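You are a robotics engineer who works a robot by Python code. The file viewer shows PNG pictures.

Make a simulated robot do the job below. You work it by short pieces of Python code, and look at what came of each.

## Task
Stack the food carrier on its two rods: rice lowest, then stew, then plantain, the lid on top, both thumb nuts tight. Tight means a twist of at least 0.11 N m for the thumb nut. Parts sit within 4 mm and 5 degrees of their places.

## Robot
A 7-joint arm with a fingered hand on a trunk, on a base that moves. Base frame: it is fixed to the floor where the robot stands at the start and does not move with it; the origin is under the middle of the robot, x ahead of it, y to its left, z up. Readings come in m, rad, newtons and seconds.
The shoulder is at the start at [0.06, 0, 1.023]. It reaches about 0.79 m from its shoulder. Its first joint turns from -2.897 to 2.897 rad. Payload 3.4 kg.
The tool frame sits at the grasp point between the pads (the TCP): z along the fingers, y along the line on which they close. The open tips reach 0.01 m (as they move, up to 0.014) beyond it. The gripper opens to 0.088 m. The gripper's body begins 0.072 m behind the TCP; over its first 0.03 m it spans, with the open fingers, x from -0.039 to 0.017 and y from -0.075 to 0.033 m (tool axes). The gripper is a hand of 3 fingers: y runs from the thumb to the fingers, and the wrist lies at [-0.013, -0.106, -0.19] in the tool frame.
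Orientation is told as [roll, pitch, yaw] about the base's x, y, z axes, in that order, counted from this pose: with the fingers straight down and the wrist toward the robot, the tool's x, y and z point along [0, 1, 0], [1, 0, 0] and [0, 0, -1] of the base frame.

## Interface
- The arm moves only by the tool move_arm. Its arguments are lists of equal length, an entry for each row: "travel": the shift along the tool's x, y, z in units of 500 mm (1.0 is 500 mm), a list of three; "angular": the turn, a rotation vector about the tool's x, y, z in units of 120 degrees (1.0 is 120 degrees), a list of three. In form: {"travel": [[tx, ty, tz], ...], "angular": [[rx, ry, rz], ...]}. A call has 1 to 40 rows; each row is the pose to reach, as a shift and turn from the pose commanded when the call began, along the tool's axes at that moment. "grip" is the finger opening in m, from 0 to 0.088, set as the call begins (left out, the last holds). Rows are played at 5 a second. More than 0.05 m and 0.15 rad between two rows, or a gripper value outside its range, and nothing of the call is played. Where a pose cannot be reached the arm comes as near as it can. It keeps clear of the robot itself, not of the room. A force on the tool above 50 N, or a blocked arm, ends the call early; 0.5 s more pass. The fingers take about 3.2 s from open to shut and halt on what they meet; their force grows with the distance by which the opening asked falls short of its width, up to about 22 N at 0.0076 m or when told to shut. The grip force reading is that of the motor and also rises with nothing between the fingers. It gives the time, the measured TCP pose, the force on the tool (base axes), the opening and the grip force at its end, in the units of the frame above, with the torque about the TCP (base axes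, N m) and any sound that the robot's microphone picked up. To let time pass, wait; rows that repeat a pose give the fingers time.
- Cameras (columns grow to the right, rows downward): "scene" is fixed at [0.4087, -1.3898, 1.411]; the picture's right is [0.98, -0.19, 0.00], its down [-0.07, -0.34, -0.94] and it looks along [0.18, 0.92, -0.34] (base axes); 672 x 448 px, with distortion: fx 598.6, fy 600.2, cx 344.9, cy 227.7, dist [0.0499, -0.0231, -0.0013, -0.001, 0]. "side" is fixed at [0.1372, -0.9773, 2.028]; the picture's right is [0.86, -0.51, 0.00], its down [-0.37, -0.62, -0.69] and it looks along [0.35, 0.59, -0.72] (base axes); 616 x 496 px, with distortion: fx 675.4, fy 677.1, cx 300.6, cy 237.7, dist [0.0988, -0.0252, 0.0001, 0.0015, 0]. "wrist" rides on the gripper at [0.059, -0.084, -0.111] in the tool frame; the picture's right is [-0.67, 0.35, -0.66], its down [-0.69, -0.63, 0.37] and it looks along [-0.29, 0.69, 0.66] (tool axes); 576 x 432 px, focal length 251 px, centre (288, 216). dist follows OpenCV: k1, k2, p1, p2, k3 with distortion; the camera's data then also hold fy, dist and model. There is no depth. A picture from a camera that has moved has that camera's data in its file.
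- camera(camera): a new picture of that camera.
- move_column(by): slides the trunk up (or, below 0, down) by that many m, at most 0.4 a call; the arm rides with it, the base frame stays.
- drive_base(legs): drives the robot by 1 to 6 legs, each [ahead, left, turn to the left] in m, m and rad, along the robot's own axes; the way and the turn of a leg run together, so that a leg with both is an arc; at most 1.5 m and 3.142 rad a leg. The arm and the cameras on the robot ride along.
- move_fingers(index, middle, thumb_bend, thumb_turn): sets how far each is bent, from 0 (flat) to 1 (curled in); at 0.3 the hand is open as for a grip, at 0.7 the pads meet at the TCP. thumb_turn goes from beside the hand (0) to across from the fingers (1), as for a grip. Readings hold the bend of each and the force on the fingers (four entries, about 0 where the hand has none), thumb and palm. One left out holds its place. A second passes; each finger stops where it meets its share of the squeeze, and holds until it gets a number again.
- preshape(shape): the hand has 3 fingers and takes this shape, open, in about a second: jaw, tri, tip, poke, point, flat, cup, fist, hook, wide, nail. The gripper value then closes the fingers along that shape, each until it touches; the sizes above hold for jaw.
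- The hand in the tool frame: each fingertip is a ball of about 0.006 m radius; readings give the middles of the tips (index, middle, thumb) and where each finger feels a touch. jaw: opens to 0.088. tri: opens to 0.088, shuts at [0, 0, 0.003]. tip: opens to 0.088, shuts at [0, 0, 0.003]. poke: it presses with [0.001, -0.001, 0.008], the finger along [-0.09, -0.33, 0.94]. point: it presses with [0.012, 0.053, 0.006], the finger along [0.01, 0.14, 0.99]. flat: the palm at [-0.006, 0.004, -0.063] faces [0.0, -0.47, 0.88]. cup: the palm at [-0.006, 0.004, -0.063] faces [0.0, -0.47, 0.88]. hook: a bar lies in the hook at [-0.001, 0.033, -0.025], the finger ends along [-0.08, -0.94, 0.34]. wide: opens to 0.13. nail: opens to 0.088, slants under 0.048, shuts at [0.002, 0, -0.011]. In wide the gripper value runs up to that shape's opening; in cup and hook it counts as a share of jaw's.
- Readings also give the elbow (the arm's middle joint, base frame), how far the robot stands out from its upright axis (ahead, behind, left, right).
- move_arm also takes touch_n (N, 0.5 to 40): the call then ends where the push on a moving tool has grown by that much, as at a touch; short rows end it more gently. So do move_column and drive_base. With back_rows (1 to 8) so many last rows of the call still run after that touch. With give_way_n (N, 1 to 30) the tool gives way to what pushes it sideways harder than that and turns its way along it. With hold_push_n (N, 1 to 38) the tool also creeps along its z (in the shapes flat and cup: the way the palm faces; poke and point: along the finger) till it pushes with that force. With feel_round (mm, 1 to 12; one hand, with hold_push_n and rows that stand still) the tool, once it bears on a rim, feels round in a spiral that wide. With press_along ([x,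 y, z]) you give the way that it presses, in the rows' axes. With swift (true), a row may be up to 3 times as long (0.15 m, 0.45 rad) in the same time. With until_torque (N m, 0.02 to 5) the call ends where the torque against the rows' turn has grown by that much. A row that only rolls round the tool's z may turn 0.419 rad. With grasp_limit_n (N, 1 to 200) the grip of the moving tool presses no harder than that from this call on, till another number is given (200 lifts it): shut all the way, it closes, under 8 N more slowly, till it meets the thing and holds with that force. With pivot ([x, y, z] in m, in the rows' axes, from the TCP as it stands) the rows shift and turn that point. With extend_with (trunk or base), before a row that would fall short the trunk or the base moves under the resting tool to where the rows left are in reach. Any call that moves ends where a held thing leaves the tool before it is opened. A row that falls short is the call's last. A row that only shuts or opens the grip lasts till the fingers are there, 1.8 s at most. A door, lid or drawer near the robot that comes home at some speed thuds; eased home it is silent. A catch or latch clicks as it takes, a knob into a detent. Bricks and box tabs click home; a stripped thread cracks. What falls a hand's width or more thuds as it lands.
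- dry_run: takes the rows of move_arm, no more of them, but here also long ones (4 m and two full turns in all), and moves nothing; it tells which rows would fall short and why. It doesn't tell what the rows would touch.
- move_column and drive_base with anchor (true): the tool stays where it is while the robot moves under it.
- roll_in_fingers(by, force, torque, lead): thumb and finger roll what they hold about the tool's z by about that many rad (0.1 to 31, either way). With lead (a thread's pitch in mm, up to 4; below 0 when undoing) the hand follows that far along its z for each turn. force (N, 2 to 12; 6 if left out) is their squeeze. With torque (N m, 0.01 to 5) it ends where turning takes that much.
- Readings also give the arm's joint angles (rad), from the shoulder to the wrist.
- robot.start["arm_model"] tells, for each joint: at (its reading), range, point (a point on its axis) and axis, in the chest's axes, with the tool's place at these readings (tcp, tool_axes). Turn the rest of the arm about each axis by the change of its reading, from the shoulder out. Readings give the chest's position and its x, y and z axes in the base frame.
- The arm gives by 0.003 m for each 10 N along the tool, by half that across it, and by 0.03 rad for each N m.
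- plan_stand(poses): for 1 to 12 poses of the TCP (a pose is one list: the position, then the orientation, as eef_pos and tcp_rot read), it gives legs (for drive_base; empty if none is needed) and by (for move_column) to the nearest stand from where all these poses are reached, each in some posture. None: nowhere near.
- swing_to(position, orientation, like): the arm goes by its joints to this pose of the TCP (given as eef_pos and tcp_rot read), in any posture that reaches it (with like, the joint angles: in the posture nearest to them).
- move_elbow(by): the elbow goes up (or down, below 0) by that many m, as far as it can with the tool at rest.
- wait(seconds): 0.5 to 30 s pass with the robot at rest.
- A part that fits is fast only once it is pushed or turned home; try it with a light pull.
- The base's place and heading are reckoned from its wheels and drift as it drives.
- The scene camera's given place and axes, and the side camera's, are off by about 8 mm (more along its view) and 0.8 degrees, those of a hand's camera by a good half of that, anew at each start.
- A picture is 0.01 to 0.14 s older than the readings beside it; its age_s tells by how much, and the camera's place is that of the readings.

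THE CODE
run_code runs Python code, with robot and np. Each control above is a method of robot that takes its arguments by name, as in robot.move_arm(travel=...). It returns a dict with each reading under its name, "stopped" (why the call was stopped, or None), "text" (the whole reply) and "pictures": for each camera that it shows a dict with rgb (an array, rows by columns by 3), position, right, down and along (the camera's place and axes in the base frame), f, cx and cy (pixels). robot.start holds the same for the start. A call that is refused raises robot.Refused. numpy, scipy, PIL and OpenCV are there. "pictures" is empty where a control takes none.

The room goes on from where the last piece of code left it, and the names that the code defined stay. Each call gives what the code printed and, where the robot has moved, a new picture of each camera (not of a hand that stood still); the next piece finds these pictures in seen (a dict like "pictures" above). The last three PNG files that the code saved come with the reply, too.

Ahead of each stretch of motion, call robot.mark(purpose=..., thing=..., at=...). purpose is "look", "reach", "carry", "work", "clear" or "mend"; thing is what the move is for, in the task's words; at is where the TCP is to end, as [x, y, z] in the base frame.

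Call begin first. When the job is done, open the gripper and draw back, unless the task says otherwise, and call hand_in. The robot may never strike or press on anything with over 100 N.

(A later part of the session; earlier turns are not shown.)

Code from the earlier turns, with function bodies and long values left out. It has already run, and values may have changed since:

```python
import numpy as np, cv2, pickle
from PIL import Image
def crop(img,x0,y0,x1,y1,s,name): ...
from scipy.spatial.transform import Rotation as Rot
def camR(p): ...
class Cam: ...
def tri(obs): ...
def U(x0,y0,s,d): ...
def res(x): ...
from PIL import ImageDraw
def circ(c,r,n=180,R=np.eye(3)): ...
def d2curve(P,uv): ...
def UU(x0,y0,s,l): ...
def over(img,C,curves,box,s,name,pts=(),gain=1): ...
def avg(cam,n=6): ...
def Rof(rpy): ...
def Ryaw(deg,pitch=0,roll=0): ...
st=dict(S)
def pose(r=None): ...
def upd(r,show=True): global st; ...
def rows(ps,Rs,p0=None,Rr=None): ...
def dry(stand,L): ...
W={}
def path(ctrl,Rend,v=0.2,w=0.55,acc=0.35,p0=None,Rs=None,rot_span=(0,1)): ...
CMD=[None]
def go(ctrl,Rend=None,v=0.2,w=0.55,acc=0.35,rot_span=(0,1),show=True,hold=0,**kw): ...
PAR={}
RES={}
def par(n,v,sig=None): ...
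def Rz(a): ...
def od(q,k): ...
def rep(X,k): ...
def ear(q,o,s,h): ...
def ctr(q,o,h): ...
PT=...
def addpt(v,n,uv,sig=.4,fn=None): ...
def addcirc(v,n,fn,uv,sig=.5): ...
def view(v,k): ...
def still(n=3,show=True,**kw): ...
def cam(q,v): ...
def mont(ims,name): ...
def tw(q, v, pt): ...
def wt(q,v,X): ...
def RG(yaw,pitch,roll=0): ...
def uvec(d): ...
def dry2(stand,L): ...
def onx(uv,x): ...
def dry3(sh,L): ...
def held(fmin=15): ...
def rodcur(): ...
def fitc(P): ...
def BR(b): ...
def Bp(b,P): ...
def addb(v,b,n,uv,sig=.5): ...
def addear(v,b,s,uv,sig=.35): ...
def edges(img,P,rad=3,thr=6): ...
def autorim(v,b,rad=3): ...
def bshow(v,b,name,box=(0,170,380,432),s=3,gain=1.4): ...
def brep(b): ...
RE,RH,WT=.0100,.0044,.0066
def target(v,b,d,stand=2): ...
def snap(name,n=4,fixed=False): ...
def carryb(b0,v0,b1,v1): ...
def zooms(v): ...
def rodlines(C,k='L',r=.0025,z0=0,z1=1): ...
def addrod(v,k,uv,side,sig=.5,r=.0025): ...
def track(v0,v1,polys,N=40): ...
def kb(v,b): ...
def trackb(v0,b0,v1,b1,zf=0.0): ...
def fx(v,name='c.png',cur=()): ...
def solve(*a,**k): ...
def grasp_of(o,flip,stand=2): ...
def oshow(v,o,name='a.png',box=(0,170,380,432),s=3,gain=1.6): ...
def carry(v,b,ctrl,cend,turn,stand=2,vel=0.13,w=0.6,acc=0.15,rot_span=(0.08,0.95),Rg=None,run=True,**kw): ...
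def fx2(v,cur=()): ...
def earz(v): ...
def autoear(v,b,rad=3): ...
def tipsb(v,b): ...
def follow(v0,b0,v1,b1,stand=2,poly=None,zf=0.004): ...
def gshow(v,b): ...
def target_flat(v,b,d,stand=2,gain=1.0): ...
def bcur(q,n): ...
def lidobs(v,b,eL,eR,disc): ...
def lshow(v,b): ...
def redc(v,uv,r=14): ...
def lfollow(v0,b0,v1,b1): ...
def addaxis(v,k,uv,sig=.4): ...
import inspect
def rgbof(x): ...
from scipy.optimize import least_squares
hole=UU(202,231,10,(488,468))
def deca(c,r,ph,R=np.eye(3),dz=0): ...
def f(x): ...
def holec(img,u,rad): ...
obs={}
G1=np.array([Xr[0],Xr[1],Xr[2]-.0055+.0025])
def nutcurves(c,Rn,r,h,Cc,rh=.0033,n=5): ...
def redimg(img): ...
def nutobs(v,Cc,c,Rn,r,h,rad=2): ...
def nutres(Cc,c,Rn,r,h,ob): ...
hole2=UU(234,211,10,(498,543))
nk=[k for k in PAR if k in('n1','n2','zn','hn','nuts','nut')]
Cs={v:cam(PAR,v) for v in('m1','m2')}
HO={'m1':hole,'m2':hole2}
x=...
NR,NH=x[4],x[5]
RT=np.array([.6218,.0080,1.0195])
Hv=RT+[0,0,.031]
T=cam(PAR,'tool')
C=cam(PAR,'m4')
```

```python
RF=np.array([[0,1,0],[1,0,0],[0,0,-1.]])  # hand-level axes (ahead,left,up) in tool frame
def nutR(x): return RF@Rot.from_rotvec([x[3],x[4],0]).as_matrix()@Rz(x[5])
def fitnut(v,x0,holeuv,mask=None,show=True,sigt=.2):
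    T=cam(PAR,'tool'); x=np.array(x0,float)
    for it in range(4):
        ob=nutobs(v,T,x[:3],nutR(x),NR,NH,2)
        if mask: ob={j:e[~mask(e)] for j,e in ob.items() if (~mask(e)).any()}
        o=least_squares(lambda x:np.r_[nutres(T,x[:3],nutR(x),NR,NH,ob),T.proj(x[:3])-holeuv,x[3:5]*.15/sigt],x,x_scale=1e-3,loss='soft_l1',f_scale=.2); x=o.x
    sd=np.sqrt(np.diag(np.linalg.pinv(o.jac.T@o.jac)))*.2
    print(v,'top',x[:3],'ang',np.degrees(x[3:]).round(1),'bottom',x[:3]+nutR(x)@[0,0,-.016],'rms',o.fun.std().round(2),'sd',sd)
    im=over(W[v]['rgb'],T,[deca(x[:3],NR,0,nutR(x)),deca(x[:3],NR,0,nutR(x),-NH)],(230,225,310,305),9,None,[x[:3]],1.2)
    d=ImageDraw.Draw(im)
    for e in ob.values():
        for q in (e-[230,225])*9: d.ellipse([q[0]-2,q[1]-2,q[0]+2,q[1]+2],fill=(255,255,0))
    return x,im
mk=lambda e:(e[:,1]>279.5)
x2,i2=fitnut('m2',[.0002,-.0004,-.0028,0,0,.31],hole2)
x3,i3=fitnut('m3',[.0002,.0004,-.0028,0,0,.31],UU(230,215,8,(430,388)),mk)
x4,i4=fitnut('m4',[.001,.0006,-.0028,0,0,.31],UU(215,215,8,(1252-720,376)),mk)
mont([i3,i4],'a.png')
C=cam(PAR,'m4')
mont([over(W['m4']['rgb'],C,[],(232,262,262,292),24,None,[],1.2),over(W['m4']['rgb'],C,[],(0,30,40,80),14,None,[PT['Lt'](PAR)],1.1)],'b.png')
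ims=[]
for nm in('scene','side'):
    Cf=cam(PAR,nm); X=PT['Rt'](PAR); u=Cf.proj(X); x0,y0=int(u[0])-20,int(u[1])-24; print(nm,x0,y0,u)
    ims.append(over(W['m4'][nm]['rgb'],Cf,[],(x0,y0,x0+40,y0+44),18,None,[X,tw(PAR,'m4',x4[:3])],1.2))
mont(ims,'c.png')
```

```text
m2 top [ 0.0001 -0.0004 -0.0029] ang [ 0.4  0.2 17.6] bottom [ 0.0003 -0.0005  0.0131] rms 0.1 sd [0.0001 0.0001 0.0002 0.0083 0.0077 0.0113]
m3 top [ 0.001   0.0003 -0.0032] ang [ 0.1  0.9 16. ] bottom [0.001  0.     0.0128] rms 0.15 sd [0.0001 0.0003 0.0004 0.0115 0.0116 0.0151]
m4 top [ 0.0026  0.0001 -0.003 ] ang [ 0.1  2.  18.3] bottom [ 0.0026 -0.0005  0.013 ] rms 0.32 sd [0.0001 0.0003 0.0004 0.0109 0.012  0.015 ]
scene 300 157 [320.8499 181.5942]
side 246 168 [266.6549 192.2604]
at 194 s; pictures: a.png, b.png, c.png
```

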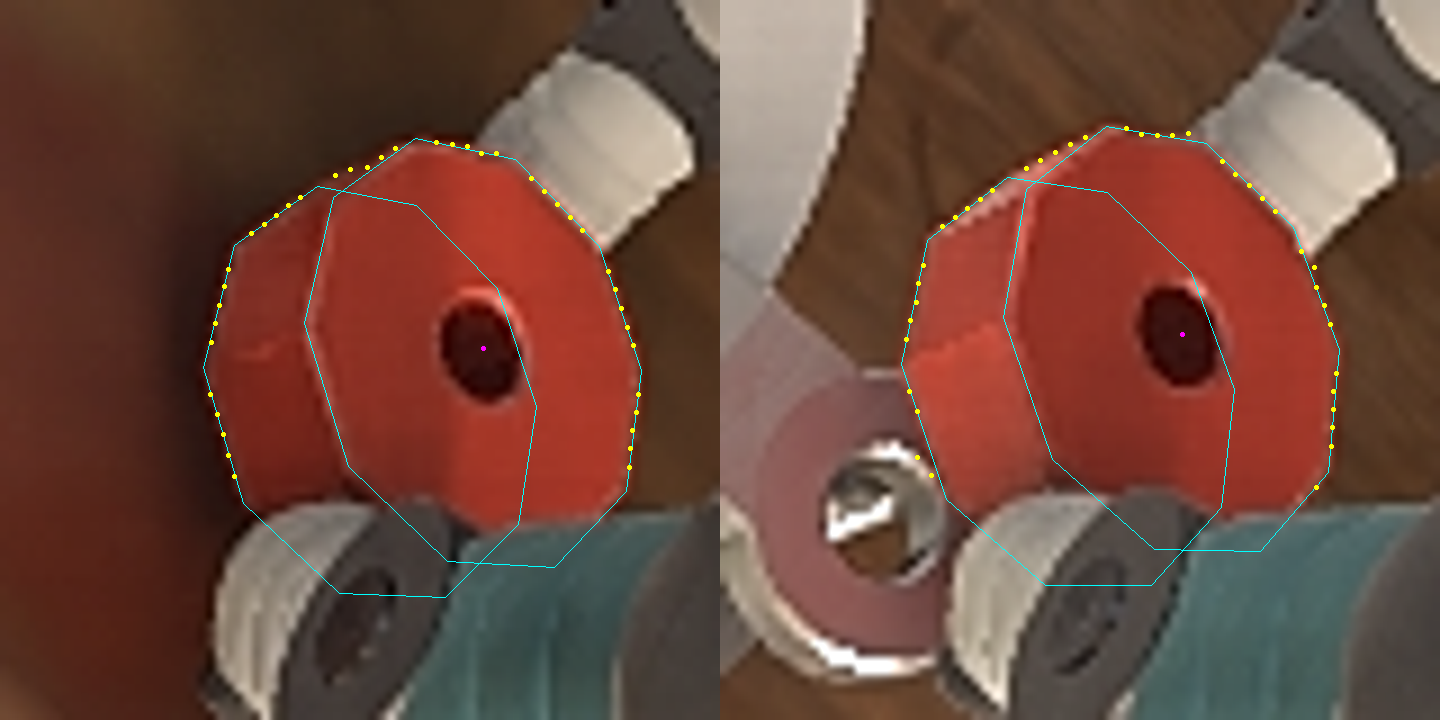

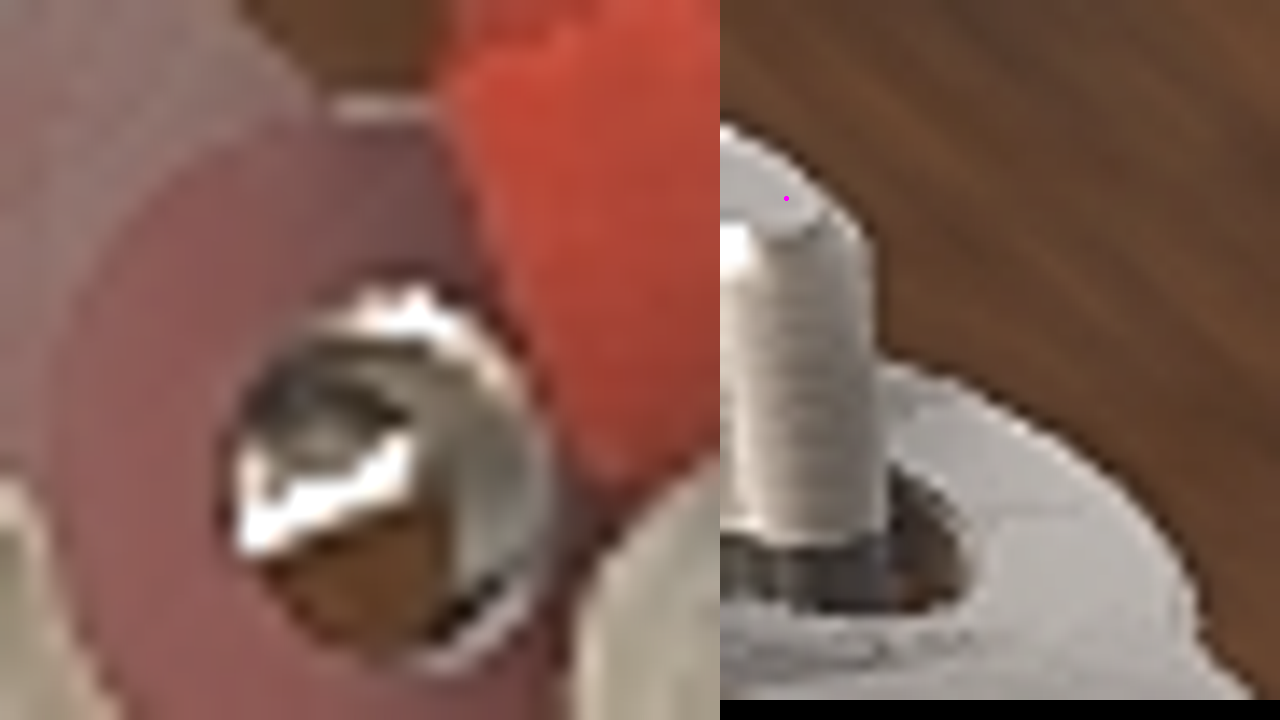

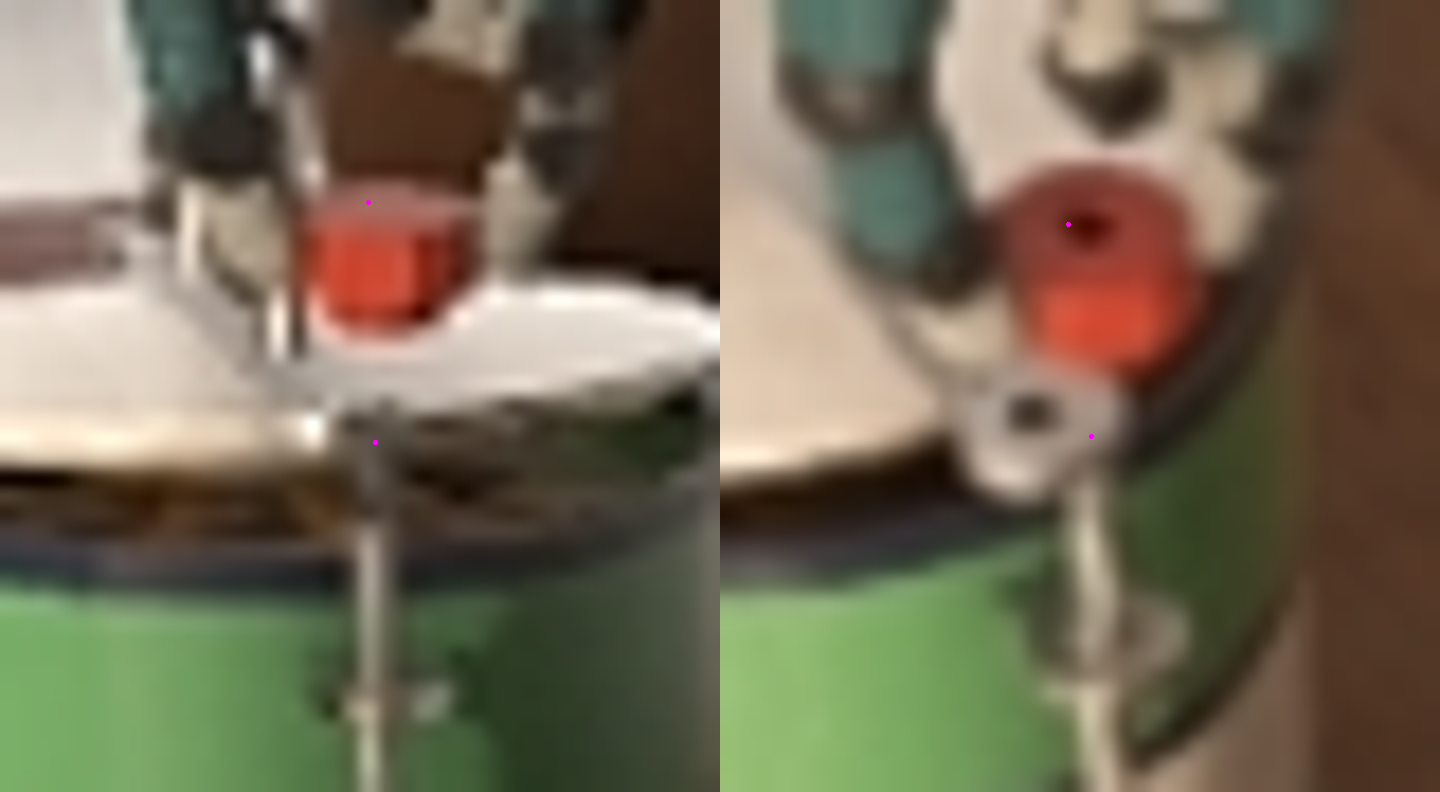

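```python
rows_=[]
M=Image.new('RGB',(1500,1100))
for j,nm in enumerate(('scene','side')):
    Cf=cam(PAR,nm); u=Cf.proj(np.array([.616,.09,.96])); x0,y0=int(u[0])-50,int(u[1])-55
    for i,v in enumerate(('l7','m1','m4')):
        M.paste(over(W[v][nm]['rgb'],Cf,[],(x0,y0,x0+100,y0+110),5,None,[PT[k](PAR) for k in('Rt','Lt','Rb')],1.2),(500*i,550*j))
M.save('a.png')
Image.fromarray(W['m4']['rgb']).crop((0,20,330,350)).resize((1320,1320),Image.BICUBIC).save('b.png')
for k in ['Rl','hd','L7','hl','a','Ro','Ri','Rw','rod','he','H','hr','hb']: print(k,PAR[k])
print([k for k in RES if k[0]=='l7'])
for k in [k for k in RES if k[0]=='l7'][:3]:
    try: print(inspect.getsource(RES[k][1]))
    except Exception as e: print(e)
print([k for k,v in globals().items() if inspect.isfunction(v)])
```

```text
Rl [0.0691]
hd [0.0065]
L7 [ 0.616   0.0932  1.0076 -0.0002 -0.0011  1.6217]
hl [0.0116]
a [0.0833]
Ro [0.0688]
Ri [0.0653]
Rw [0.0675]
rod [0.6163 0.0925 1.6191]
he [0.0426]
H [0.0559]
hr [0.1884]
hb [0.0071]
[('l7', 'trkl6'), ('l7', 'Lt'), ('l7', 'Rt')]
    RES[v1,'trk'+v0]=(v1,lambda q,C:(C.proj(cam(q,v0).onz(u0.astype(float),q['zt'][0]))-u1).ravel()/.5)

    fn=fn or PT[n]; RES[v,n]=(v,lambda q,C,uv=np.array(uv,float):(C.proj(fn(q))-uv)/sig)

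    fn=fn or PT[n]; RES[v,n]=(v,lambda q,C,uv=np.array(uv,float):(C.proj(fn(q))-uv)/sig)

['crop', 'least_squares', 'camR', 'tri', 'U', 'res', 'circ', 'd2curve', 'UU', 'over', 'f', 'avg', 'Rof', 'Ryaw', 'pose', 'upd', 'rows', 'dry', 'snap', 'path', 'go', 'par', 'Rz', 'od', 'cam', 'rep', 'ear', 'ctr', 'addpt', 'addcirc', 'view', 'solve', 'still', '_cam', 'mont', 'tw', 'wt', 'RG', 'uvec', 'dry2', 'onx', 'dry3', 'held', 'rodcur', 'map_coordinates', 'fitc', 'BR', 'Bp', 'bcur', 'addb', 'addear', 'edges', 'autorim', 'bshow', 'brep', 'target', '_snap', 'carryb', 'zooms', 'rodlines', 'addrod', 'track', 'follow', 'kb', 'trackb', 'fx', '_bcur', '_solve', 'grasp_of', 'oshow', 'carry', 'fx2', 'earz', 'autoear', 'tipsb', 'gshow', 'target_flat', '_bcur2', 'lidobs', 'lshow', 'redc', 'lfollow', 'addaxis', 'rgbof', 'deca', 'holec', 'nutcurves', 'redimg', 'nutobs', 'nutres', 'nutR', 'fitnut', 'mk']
at 194 s; pictures: a.png, b.png
```

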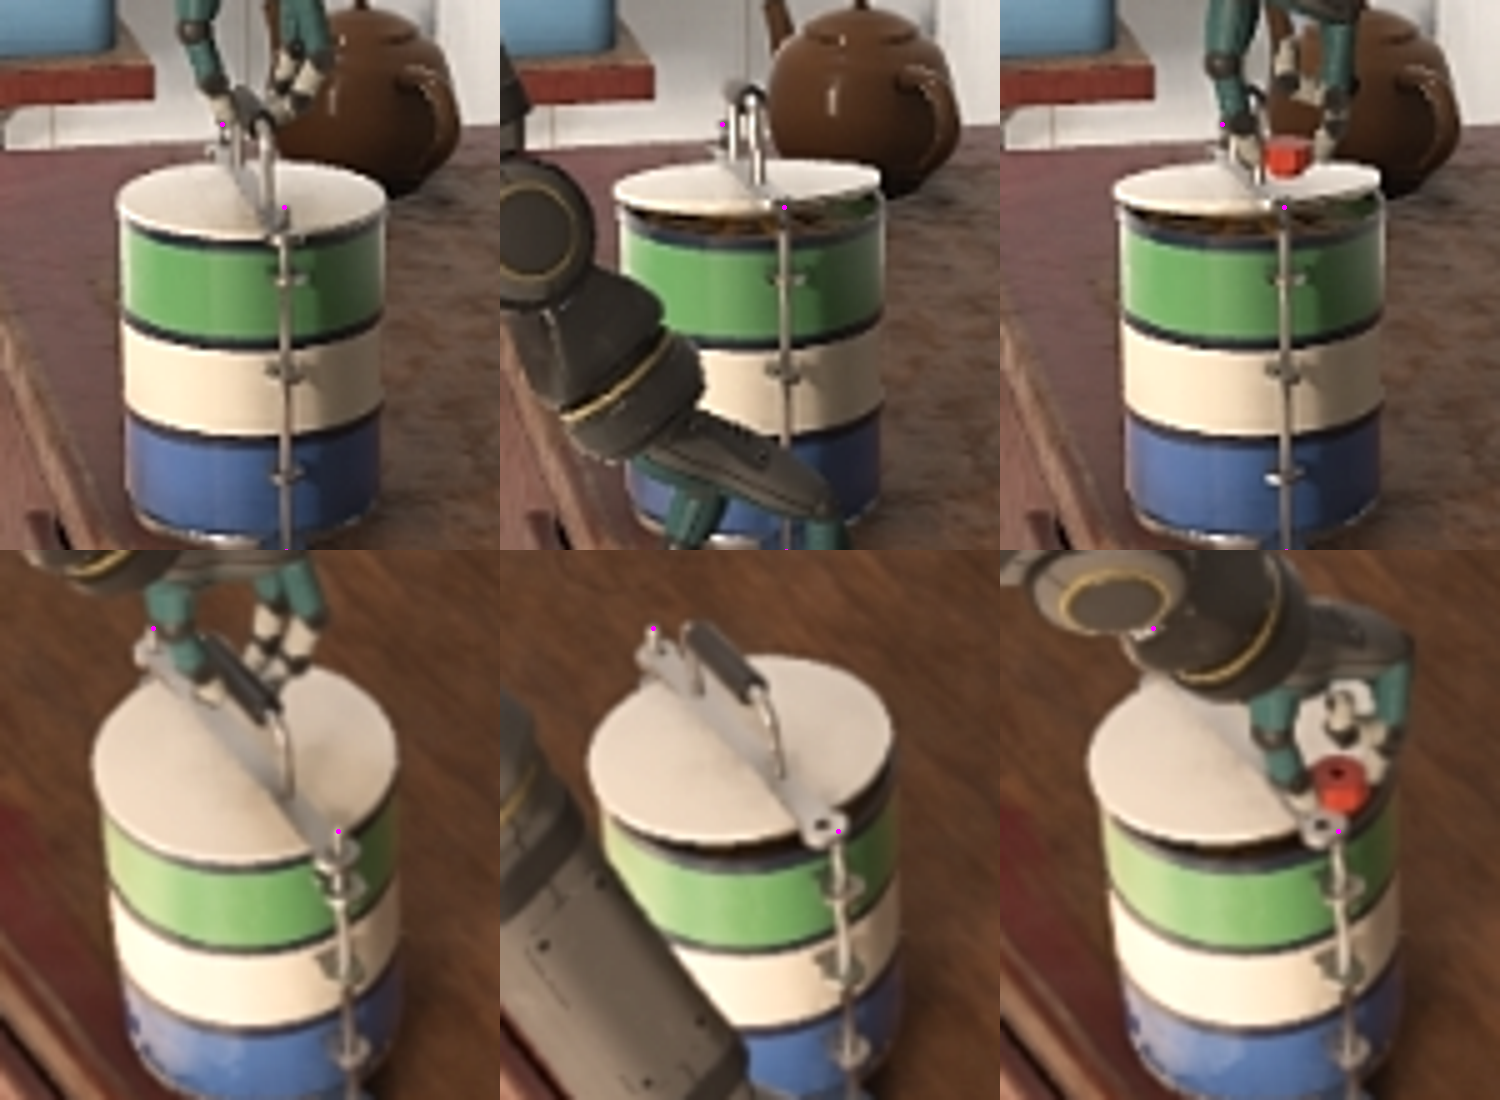

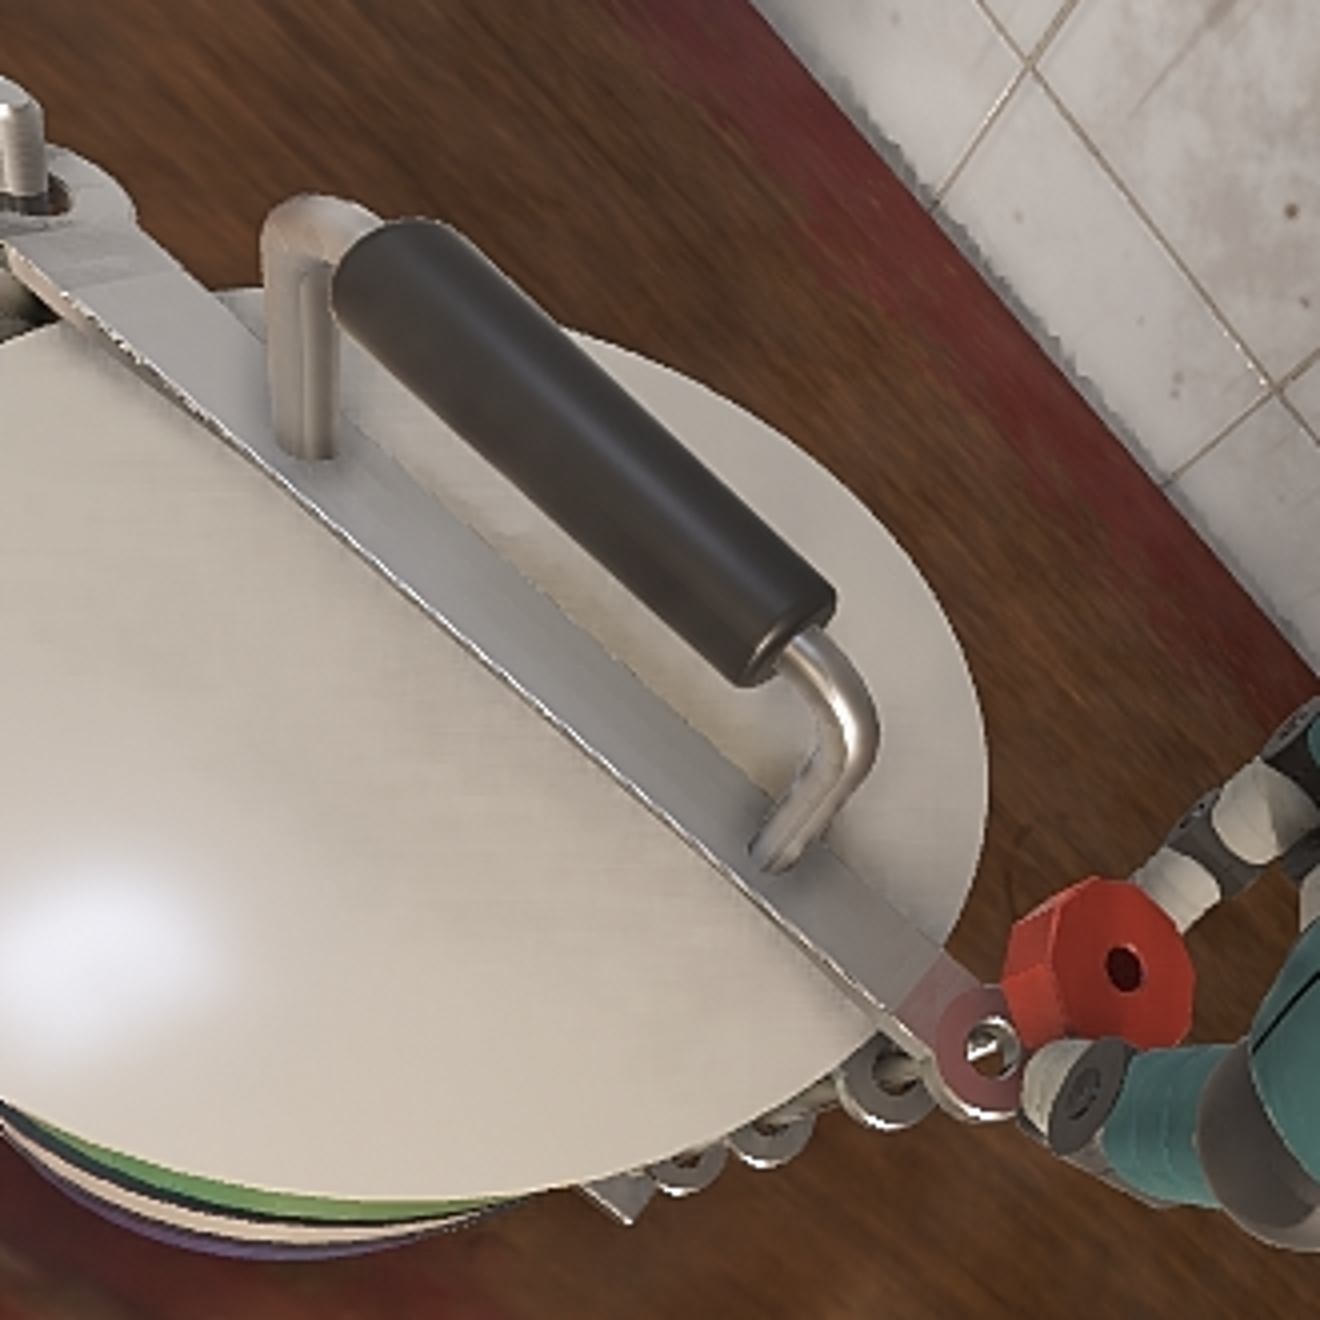

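```python
print(RE,RH,WT)
v='m4'; C=cam(PAR,v)
W['l7']['rgb'].shape
track('l7','m4',[[(30,10),(140,10),(230,100),(300,180),(275,215),(255,170),(200,100),(130,65),(40,45)],[(60,355),(200,325),(280,335),(340,400),(330,425),(230,425),(130,385)]])
print(RES['m4','trkl7'][1](PAR,C).reshape(-1,2).mean(0))
addpt(v,'Lt',UU(0,30,14,(750-720,178)),.8)
addaxis(v,'L',UU(0,30,14,[(760-720,330),(768-720,500)]),1.2)
par('L8',[.6127,.0928,1.0155,0,.1,1.578],[.01]*3+[.2]*3)
disc=UU(0,20,4,[(563,326),(700,371),(850,477),(950,620),(989,780),(975,880),(945,945),(880,1035),(750,1124),(600,1180),(420,1198),(200,1168),(0,1098),(50,326),(240,287)])
lidobs(v,'L8',UU(0,30,14,(800-720,530)),UU(232,262,24,(392,485)),disc); del RES[v,'L8eL']
addb(v,'L8','holeL',UU(0,30,14,[(895-720,462),(950-720,500),(980-720,560),(960-720,605),(880-720,618),(790-720,610),(725-720,585)]),1.)
addb(v,'L8','earL',UU(0,30,14,[(890-720,355),(1000-720,388),(1100-720,462),(1170-720,550),(1198-720,630)]),1.)
addpt('side','L8eR',UU(246,168,18,(1035-720,412)),.3,fn=lambda q:Bp(q['L8'],[-q['a'][0],0,0]))
XN=x4.copy()
addpt('side','m4nut',UU(246,168,18,(1087-720,226)),.25,fn=lambda q:tw(q,'m4',XN[:3]))
addpt('scene','m4nut',UU(300,157,18,(386,201)),.3,fn=lambda q:tw(q,'m4',XN[:3]))
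ks=kb(v,'L8')+[('side','m4nut'),('scene','m4nut')]
solve(['e_m4','L8'],ks); print(PAR['e_m4']); brep('L8')
for k in ks:
    r_=np.ravel(RES[k][1](PAR,cam(PAR,k[0]))); print(k,r_.round(1) if len(r_)<9 else (r_.mean().round(2),r_.std().round(2)))
print('Rt tool',wt(PAR,v,PT['Rt'](PAR)),'eye tool',wt(PAR,v,Bp(PAR['L8'],[-PAR['a'][0],0,0])))
C=cam(PAR,v)
over(W[v]['rgb'],C,[Bp(PAR['L8'],bcur(PAR,n)) for n in('disc','holeL','holeR','earR','earL')]+rodlines(C,'R'),(0,20,330,350),4,'a.png',[PT[k](PAR) for k in('Lt','Rt','Rb')],1.1)
over(W[v]['rgb'],C,rodlines(C,'R'),(140,255,270,335),11,'b.png',[PT[k](PAR) for k in('Lt','Rt','Rb')],1.4)
```

```text
0.01 0.0044 0.0066
tracked 16 [ 0.801  -0.1491] [0.2717 0.3307]
[ 1.2451 -0.314 ]
cost 22.2 n 83  ["('m4', 'L8disc')"]
L8 [ 0.6134  0.0928  1.0156 -0.0441  0.1226  1.5805] +- [0.0002 0.0003 0.0003 0.0073 0.0047 0.0032]
[0.0006 0.0001 0.0006 0.0006 0.0004 0.0005]
tilt/yaw deg [-2.5294  7.0272 90.5556] rod yaw 92.76979017574713 
 L ear-tip mm [  0.5652  -0.1749 -14.52  ] R [-6.3285  0.8845  5.8435]
('m4', 'trkl7') (np.float64(-0.0), np.float64(0.49))
('m4', 'Lt') [-0.4  0.9]
('m4', 'rodL0') [0.1 0.8]
('m4', 'L8eR') [0.4 0.1]
('m4', 'L8disc') (np.float64(0.07), np.float64(1.32))
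('m4', 'L8holeL') [ 0.2  0.  -0.2  0.4 -0.   0.2 -0. ]
('m4', 'L8earL') [-0.4  0.4 -0.3 -0.9  0.2]
('side', 'L8eR') [1.  0.5]
('side', 'm4nut') [-2.4 -0.4]
('scene', 'm4nut') [-2.1  0.4]
Rt tool [ 0.0009 -0.0006  0.0299] eye tool [ 0.0023 -0.0068  0.024 ]
at 194 s; pictures: a.png, b.png
```

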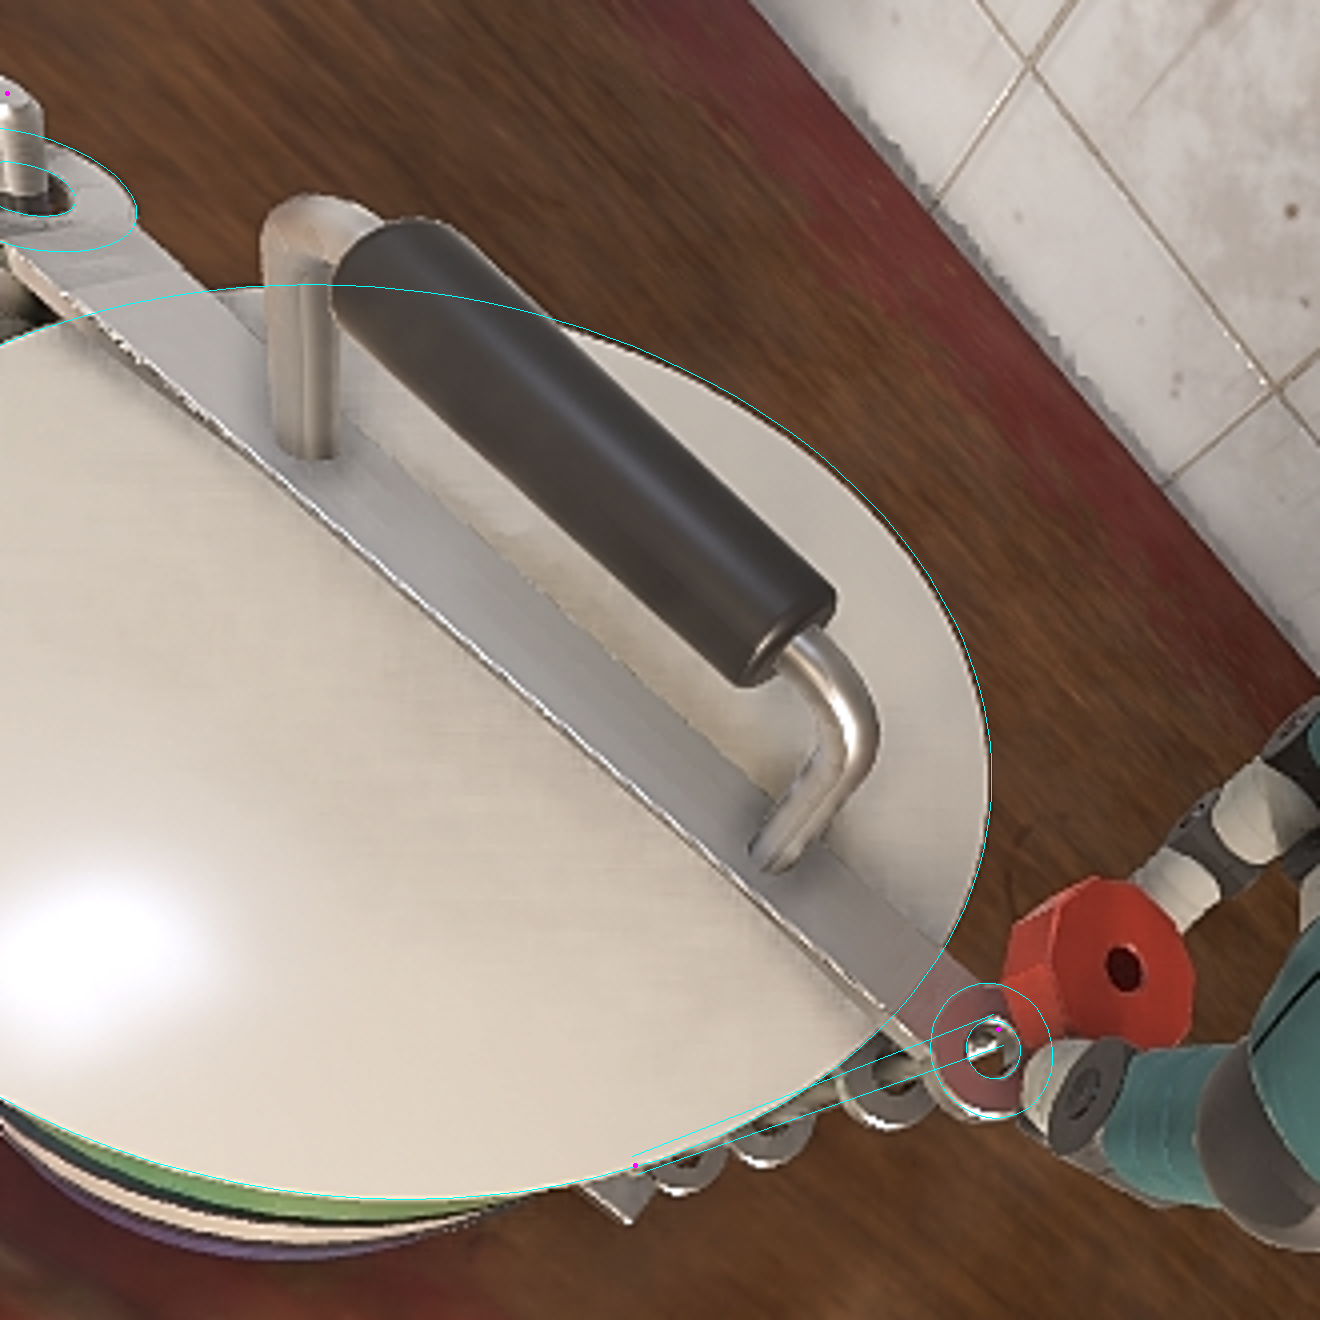

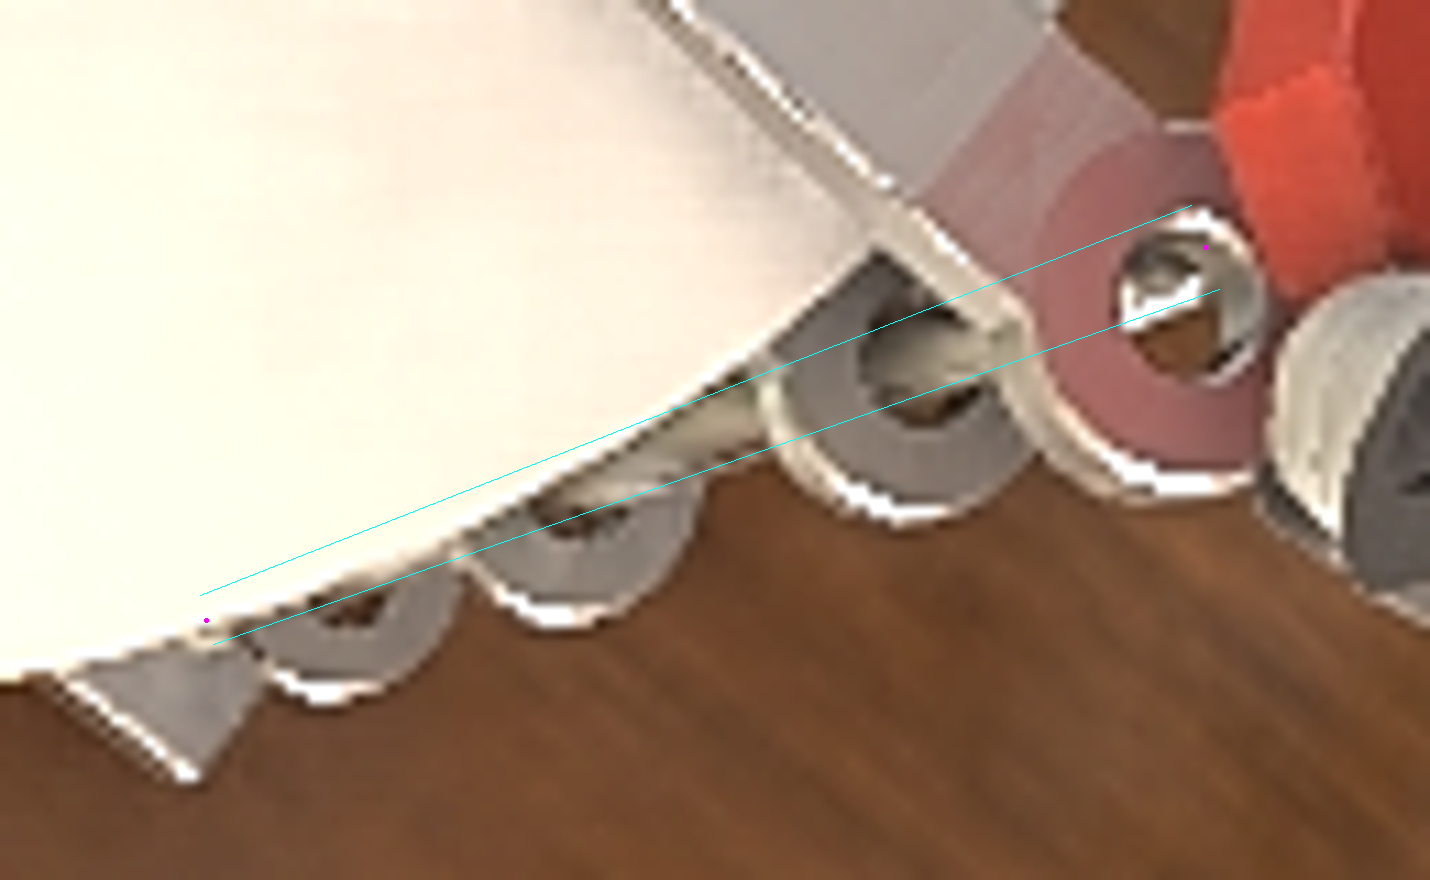

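```python
eye=Bp(PAR['L8'],[-PAR['a'][0],0,0]); tipw=tw(PAR,'m4',st['fingertips'][0])+[.001,0,0]
dpush=np.array([6.3,-1.4,0]); dpush/=np.linalg.norm(dpush)
want=eye+[0,.0003,0]-dpush*.021; want[2]=1.0235
d=want-tipw; print(d)
p0,R0=CMD[0]; P1=p0+d
robot.mark(purpose='mend',thing='lid',at=(P1+dpush*.011).tolist())
r=go([p0+[d[0],d[1]-.002,0.002],P1],R0,v=.05)
snap('m5',fixed=True); view('m5',3)
def rz(v,name='c.png',pts=()):
    ims=[]
    for nm,(x0,y0) in(('scene',(285,157)),('side',(235,172))):
        ims.append(over(W[v][nm]['rgb'],cam(PAR,nm),[],(x0,y0,x0+54,y0+48),14,None,[PT['Rt'](PAR),*pts],1.2))
    mont(ims,name)
rz('m5')
over(W['m5']['rgb'],cam(PAR,'m5'),[Bp(PAR['L8'],bcur(PAR,n)) for n in('disc','holeR','earR')],(220,190,330,310),9,'a.png',[PT['Rt'](PAR)],1.2)
```

```text
[-0.0452  0.0045 -0.0237]
{'stopped': None, 'clock': 196.2, 'eef_pos': [0.5772, 0.0117, 1.024], 'tcp_rot': [0.002, 0.0, 0.086], 'ft_force': [0.4, 0.5, -1.0], 'wrist_torque': [-0.02, 0.0, 0.02], 'gripper_width': 0.0215, 'gripper_force': 7.2, 'finger forces': [6.0, 0.0, 0.1, 0.0, 6.0, 0.0], 'fingertips': [[0.0016, 0.0171, 0.0027], [-0.0067, -0.0018, -0.0489], [-0.0004, -0.0161, 0.0018]]}
  extra {'touch': [[0.0016, 0.0145, 0.0036], None, [0.0019, -0.0119, 0.0026]], "joints allow a turn about the tool's z of": [3.665, -3.665]}
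at 196 s; pictures: scene, wrist, side, c.png, a.png
```

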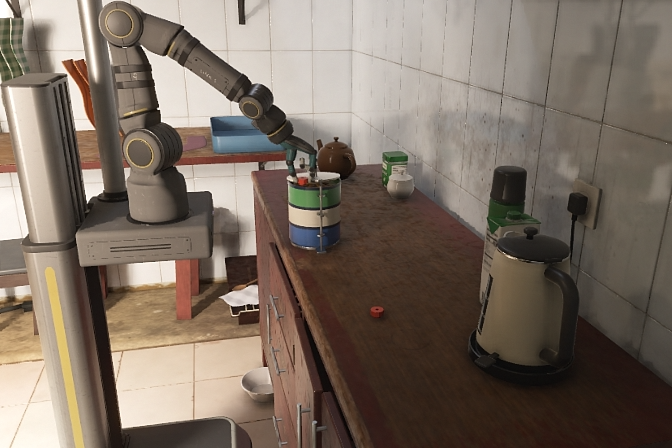

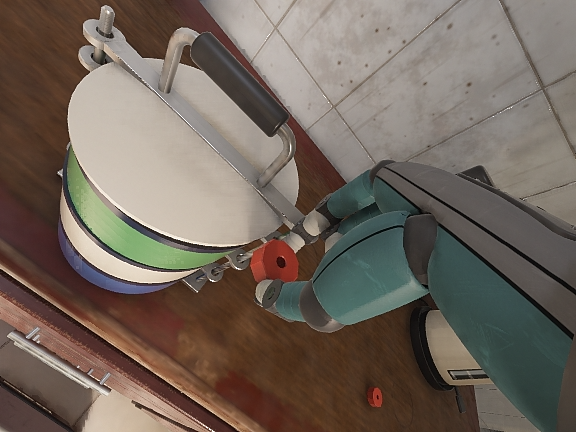

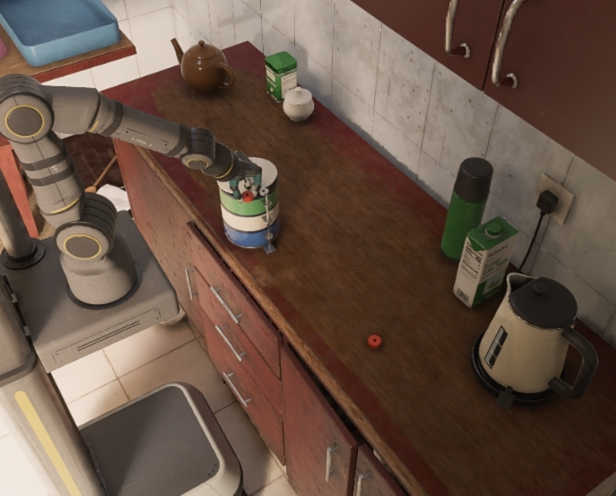

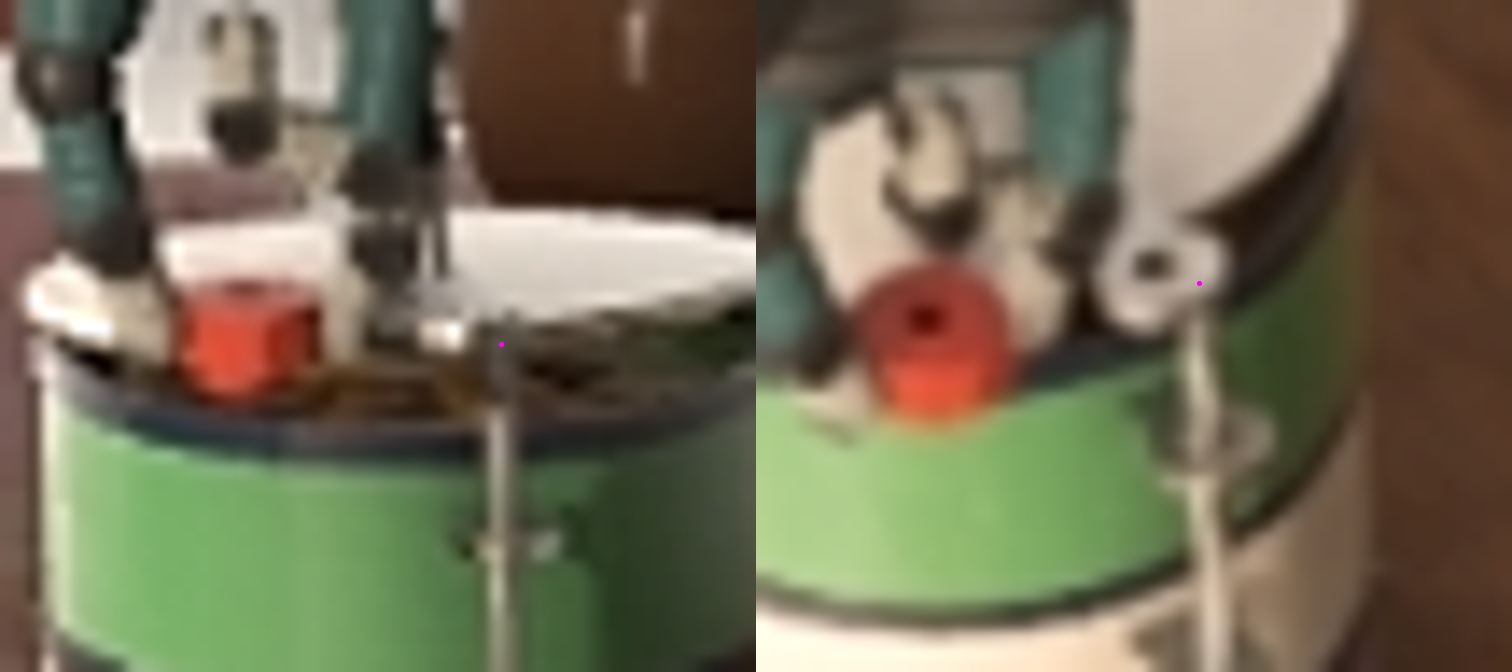

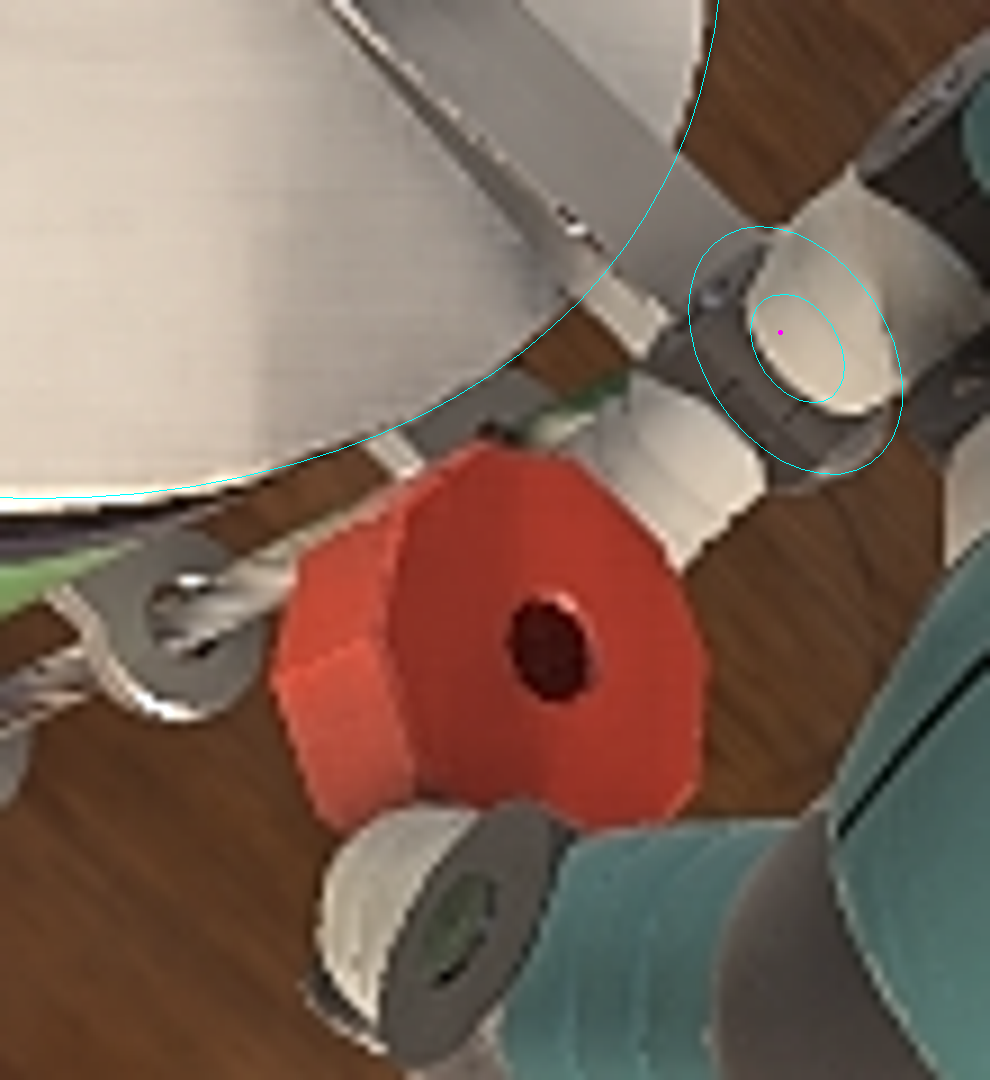

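```python
v='m5'; C=cam(PAR,v)
over(W[v]['rgb'],C,[],(70,0,140,70),14,'a.png',[PT['Lt'](PAR)],1.1)
over(W[v]['rgb'],C,rodlines(C,'R'),(175,235,275,305),12,'b.png',[PT['Rb'](PAR)],1.4)
```

```text
at 196 s; pictures: a.png, b.png
```

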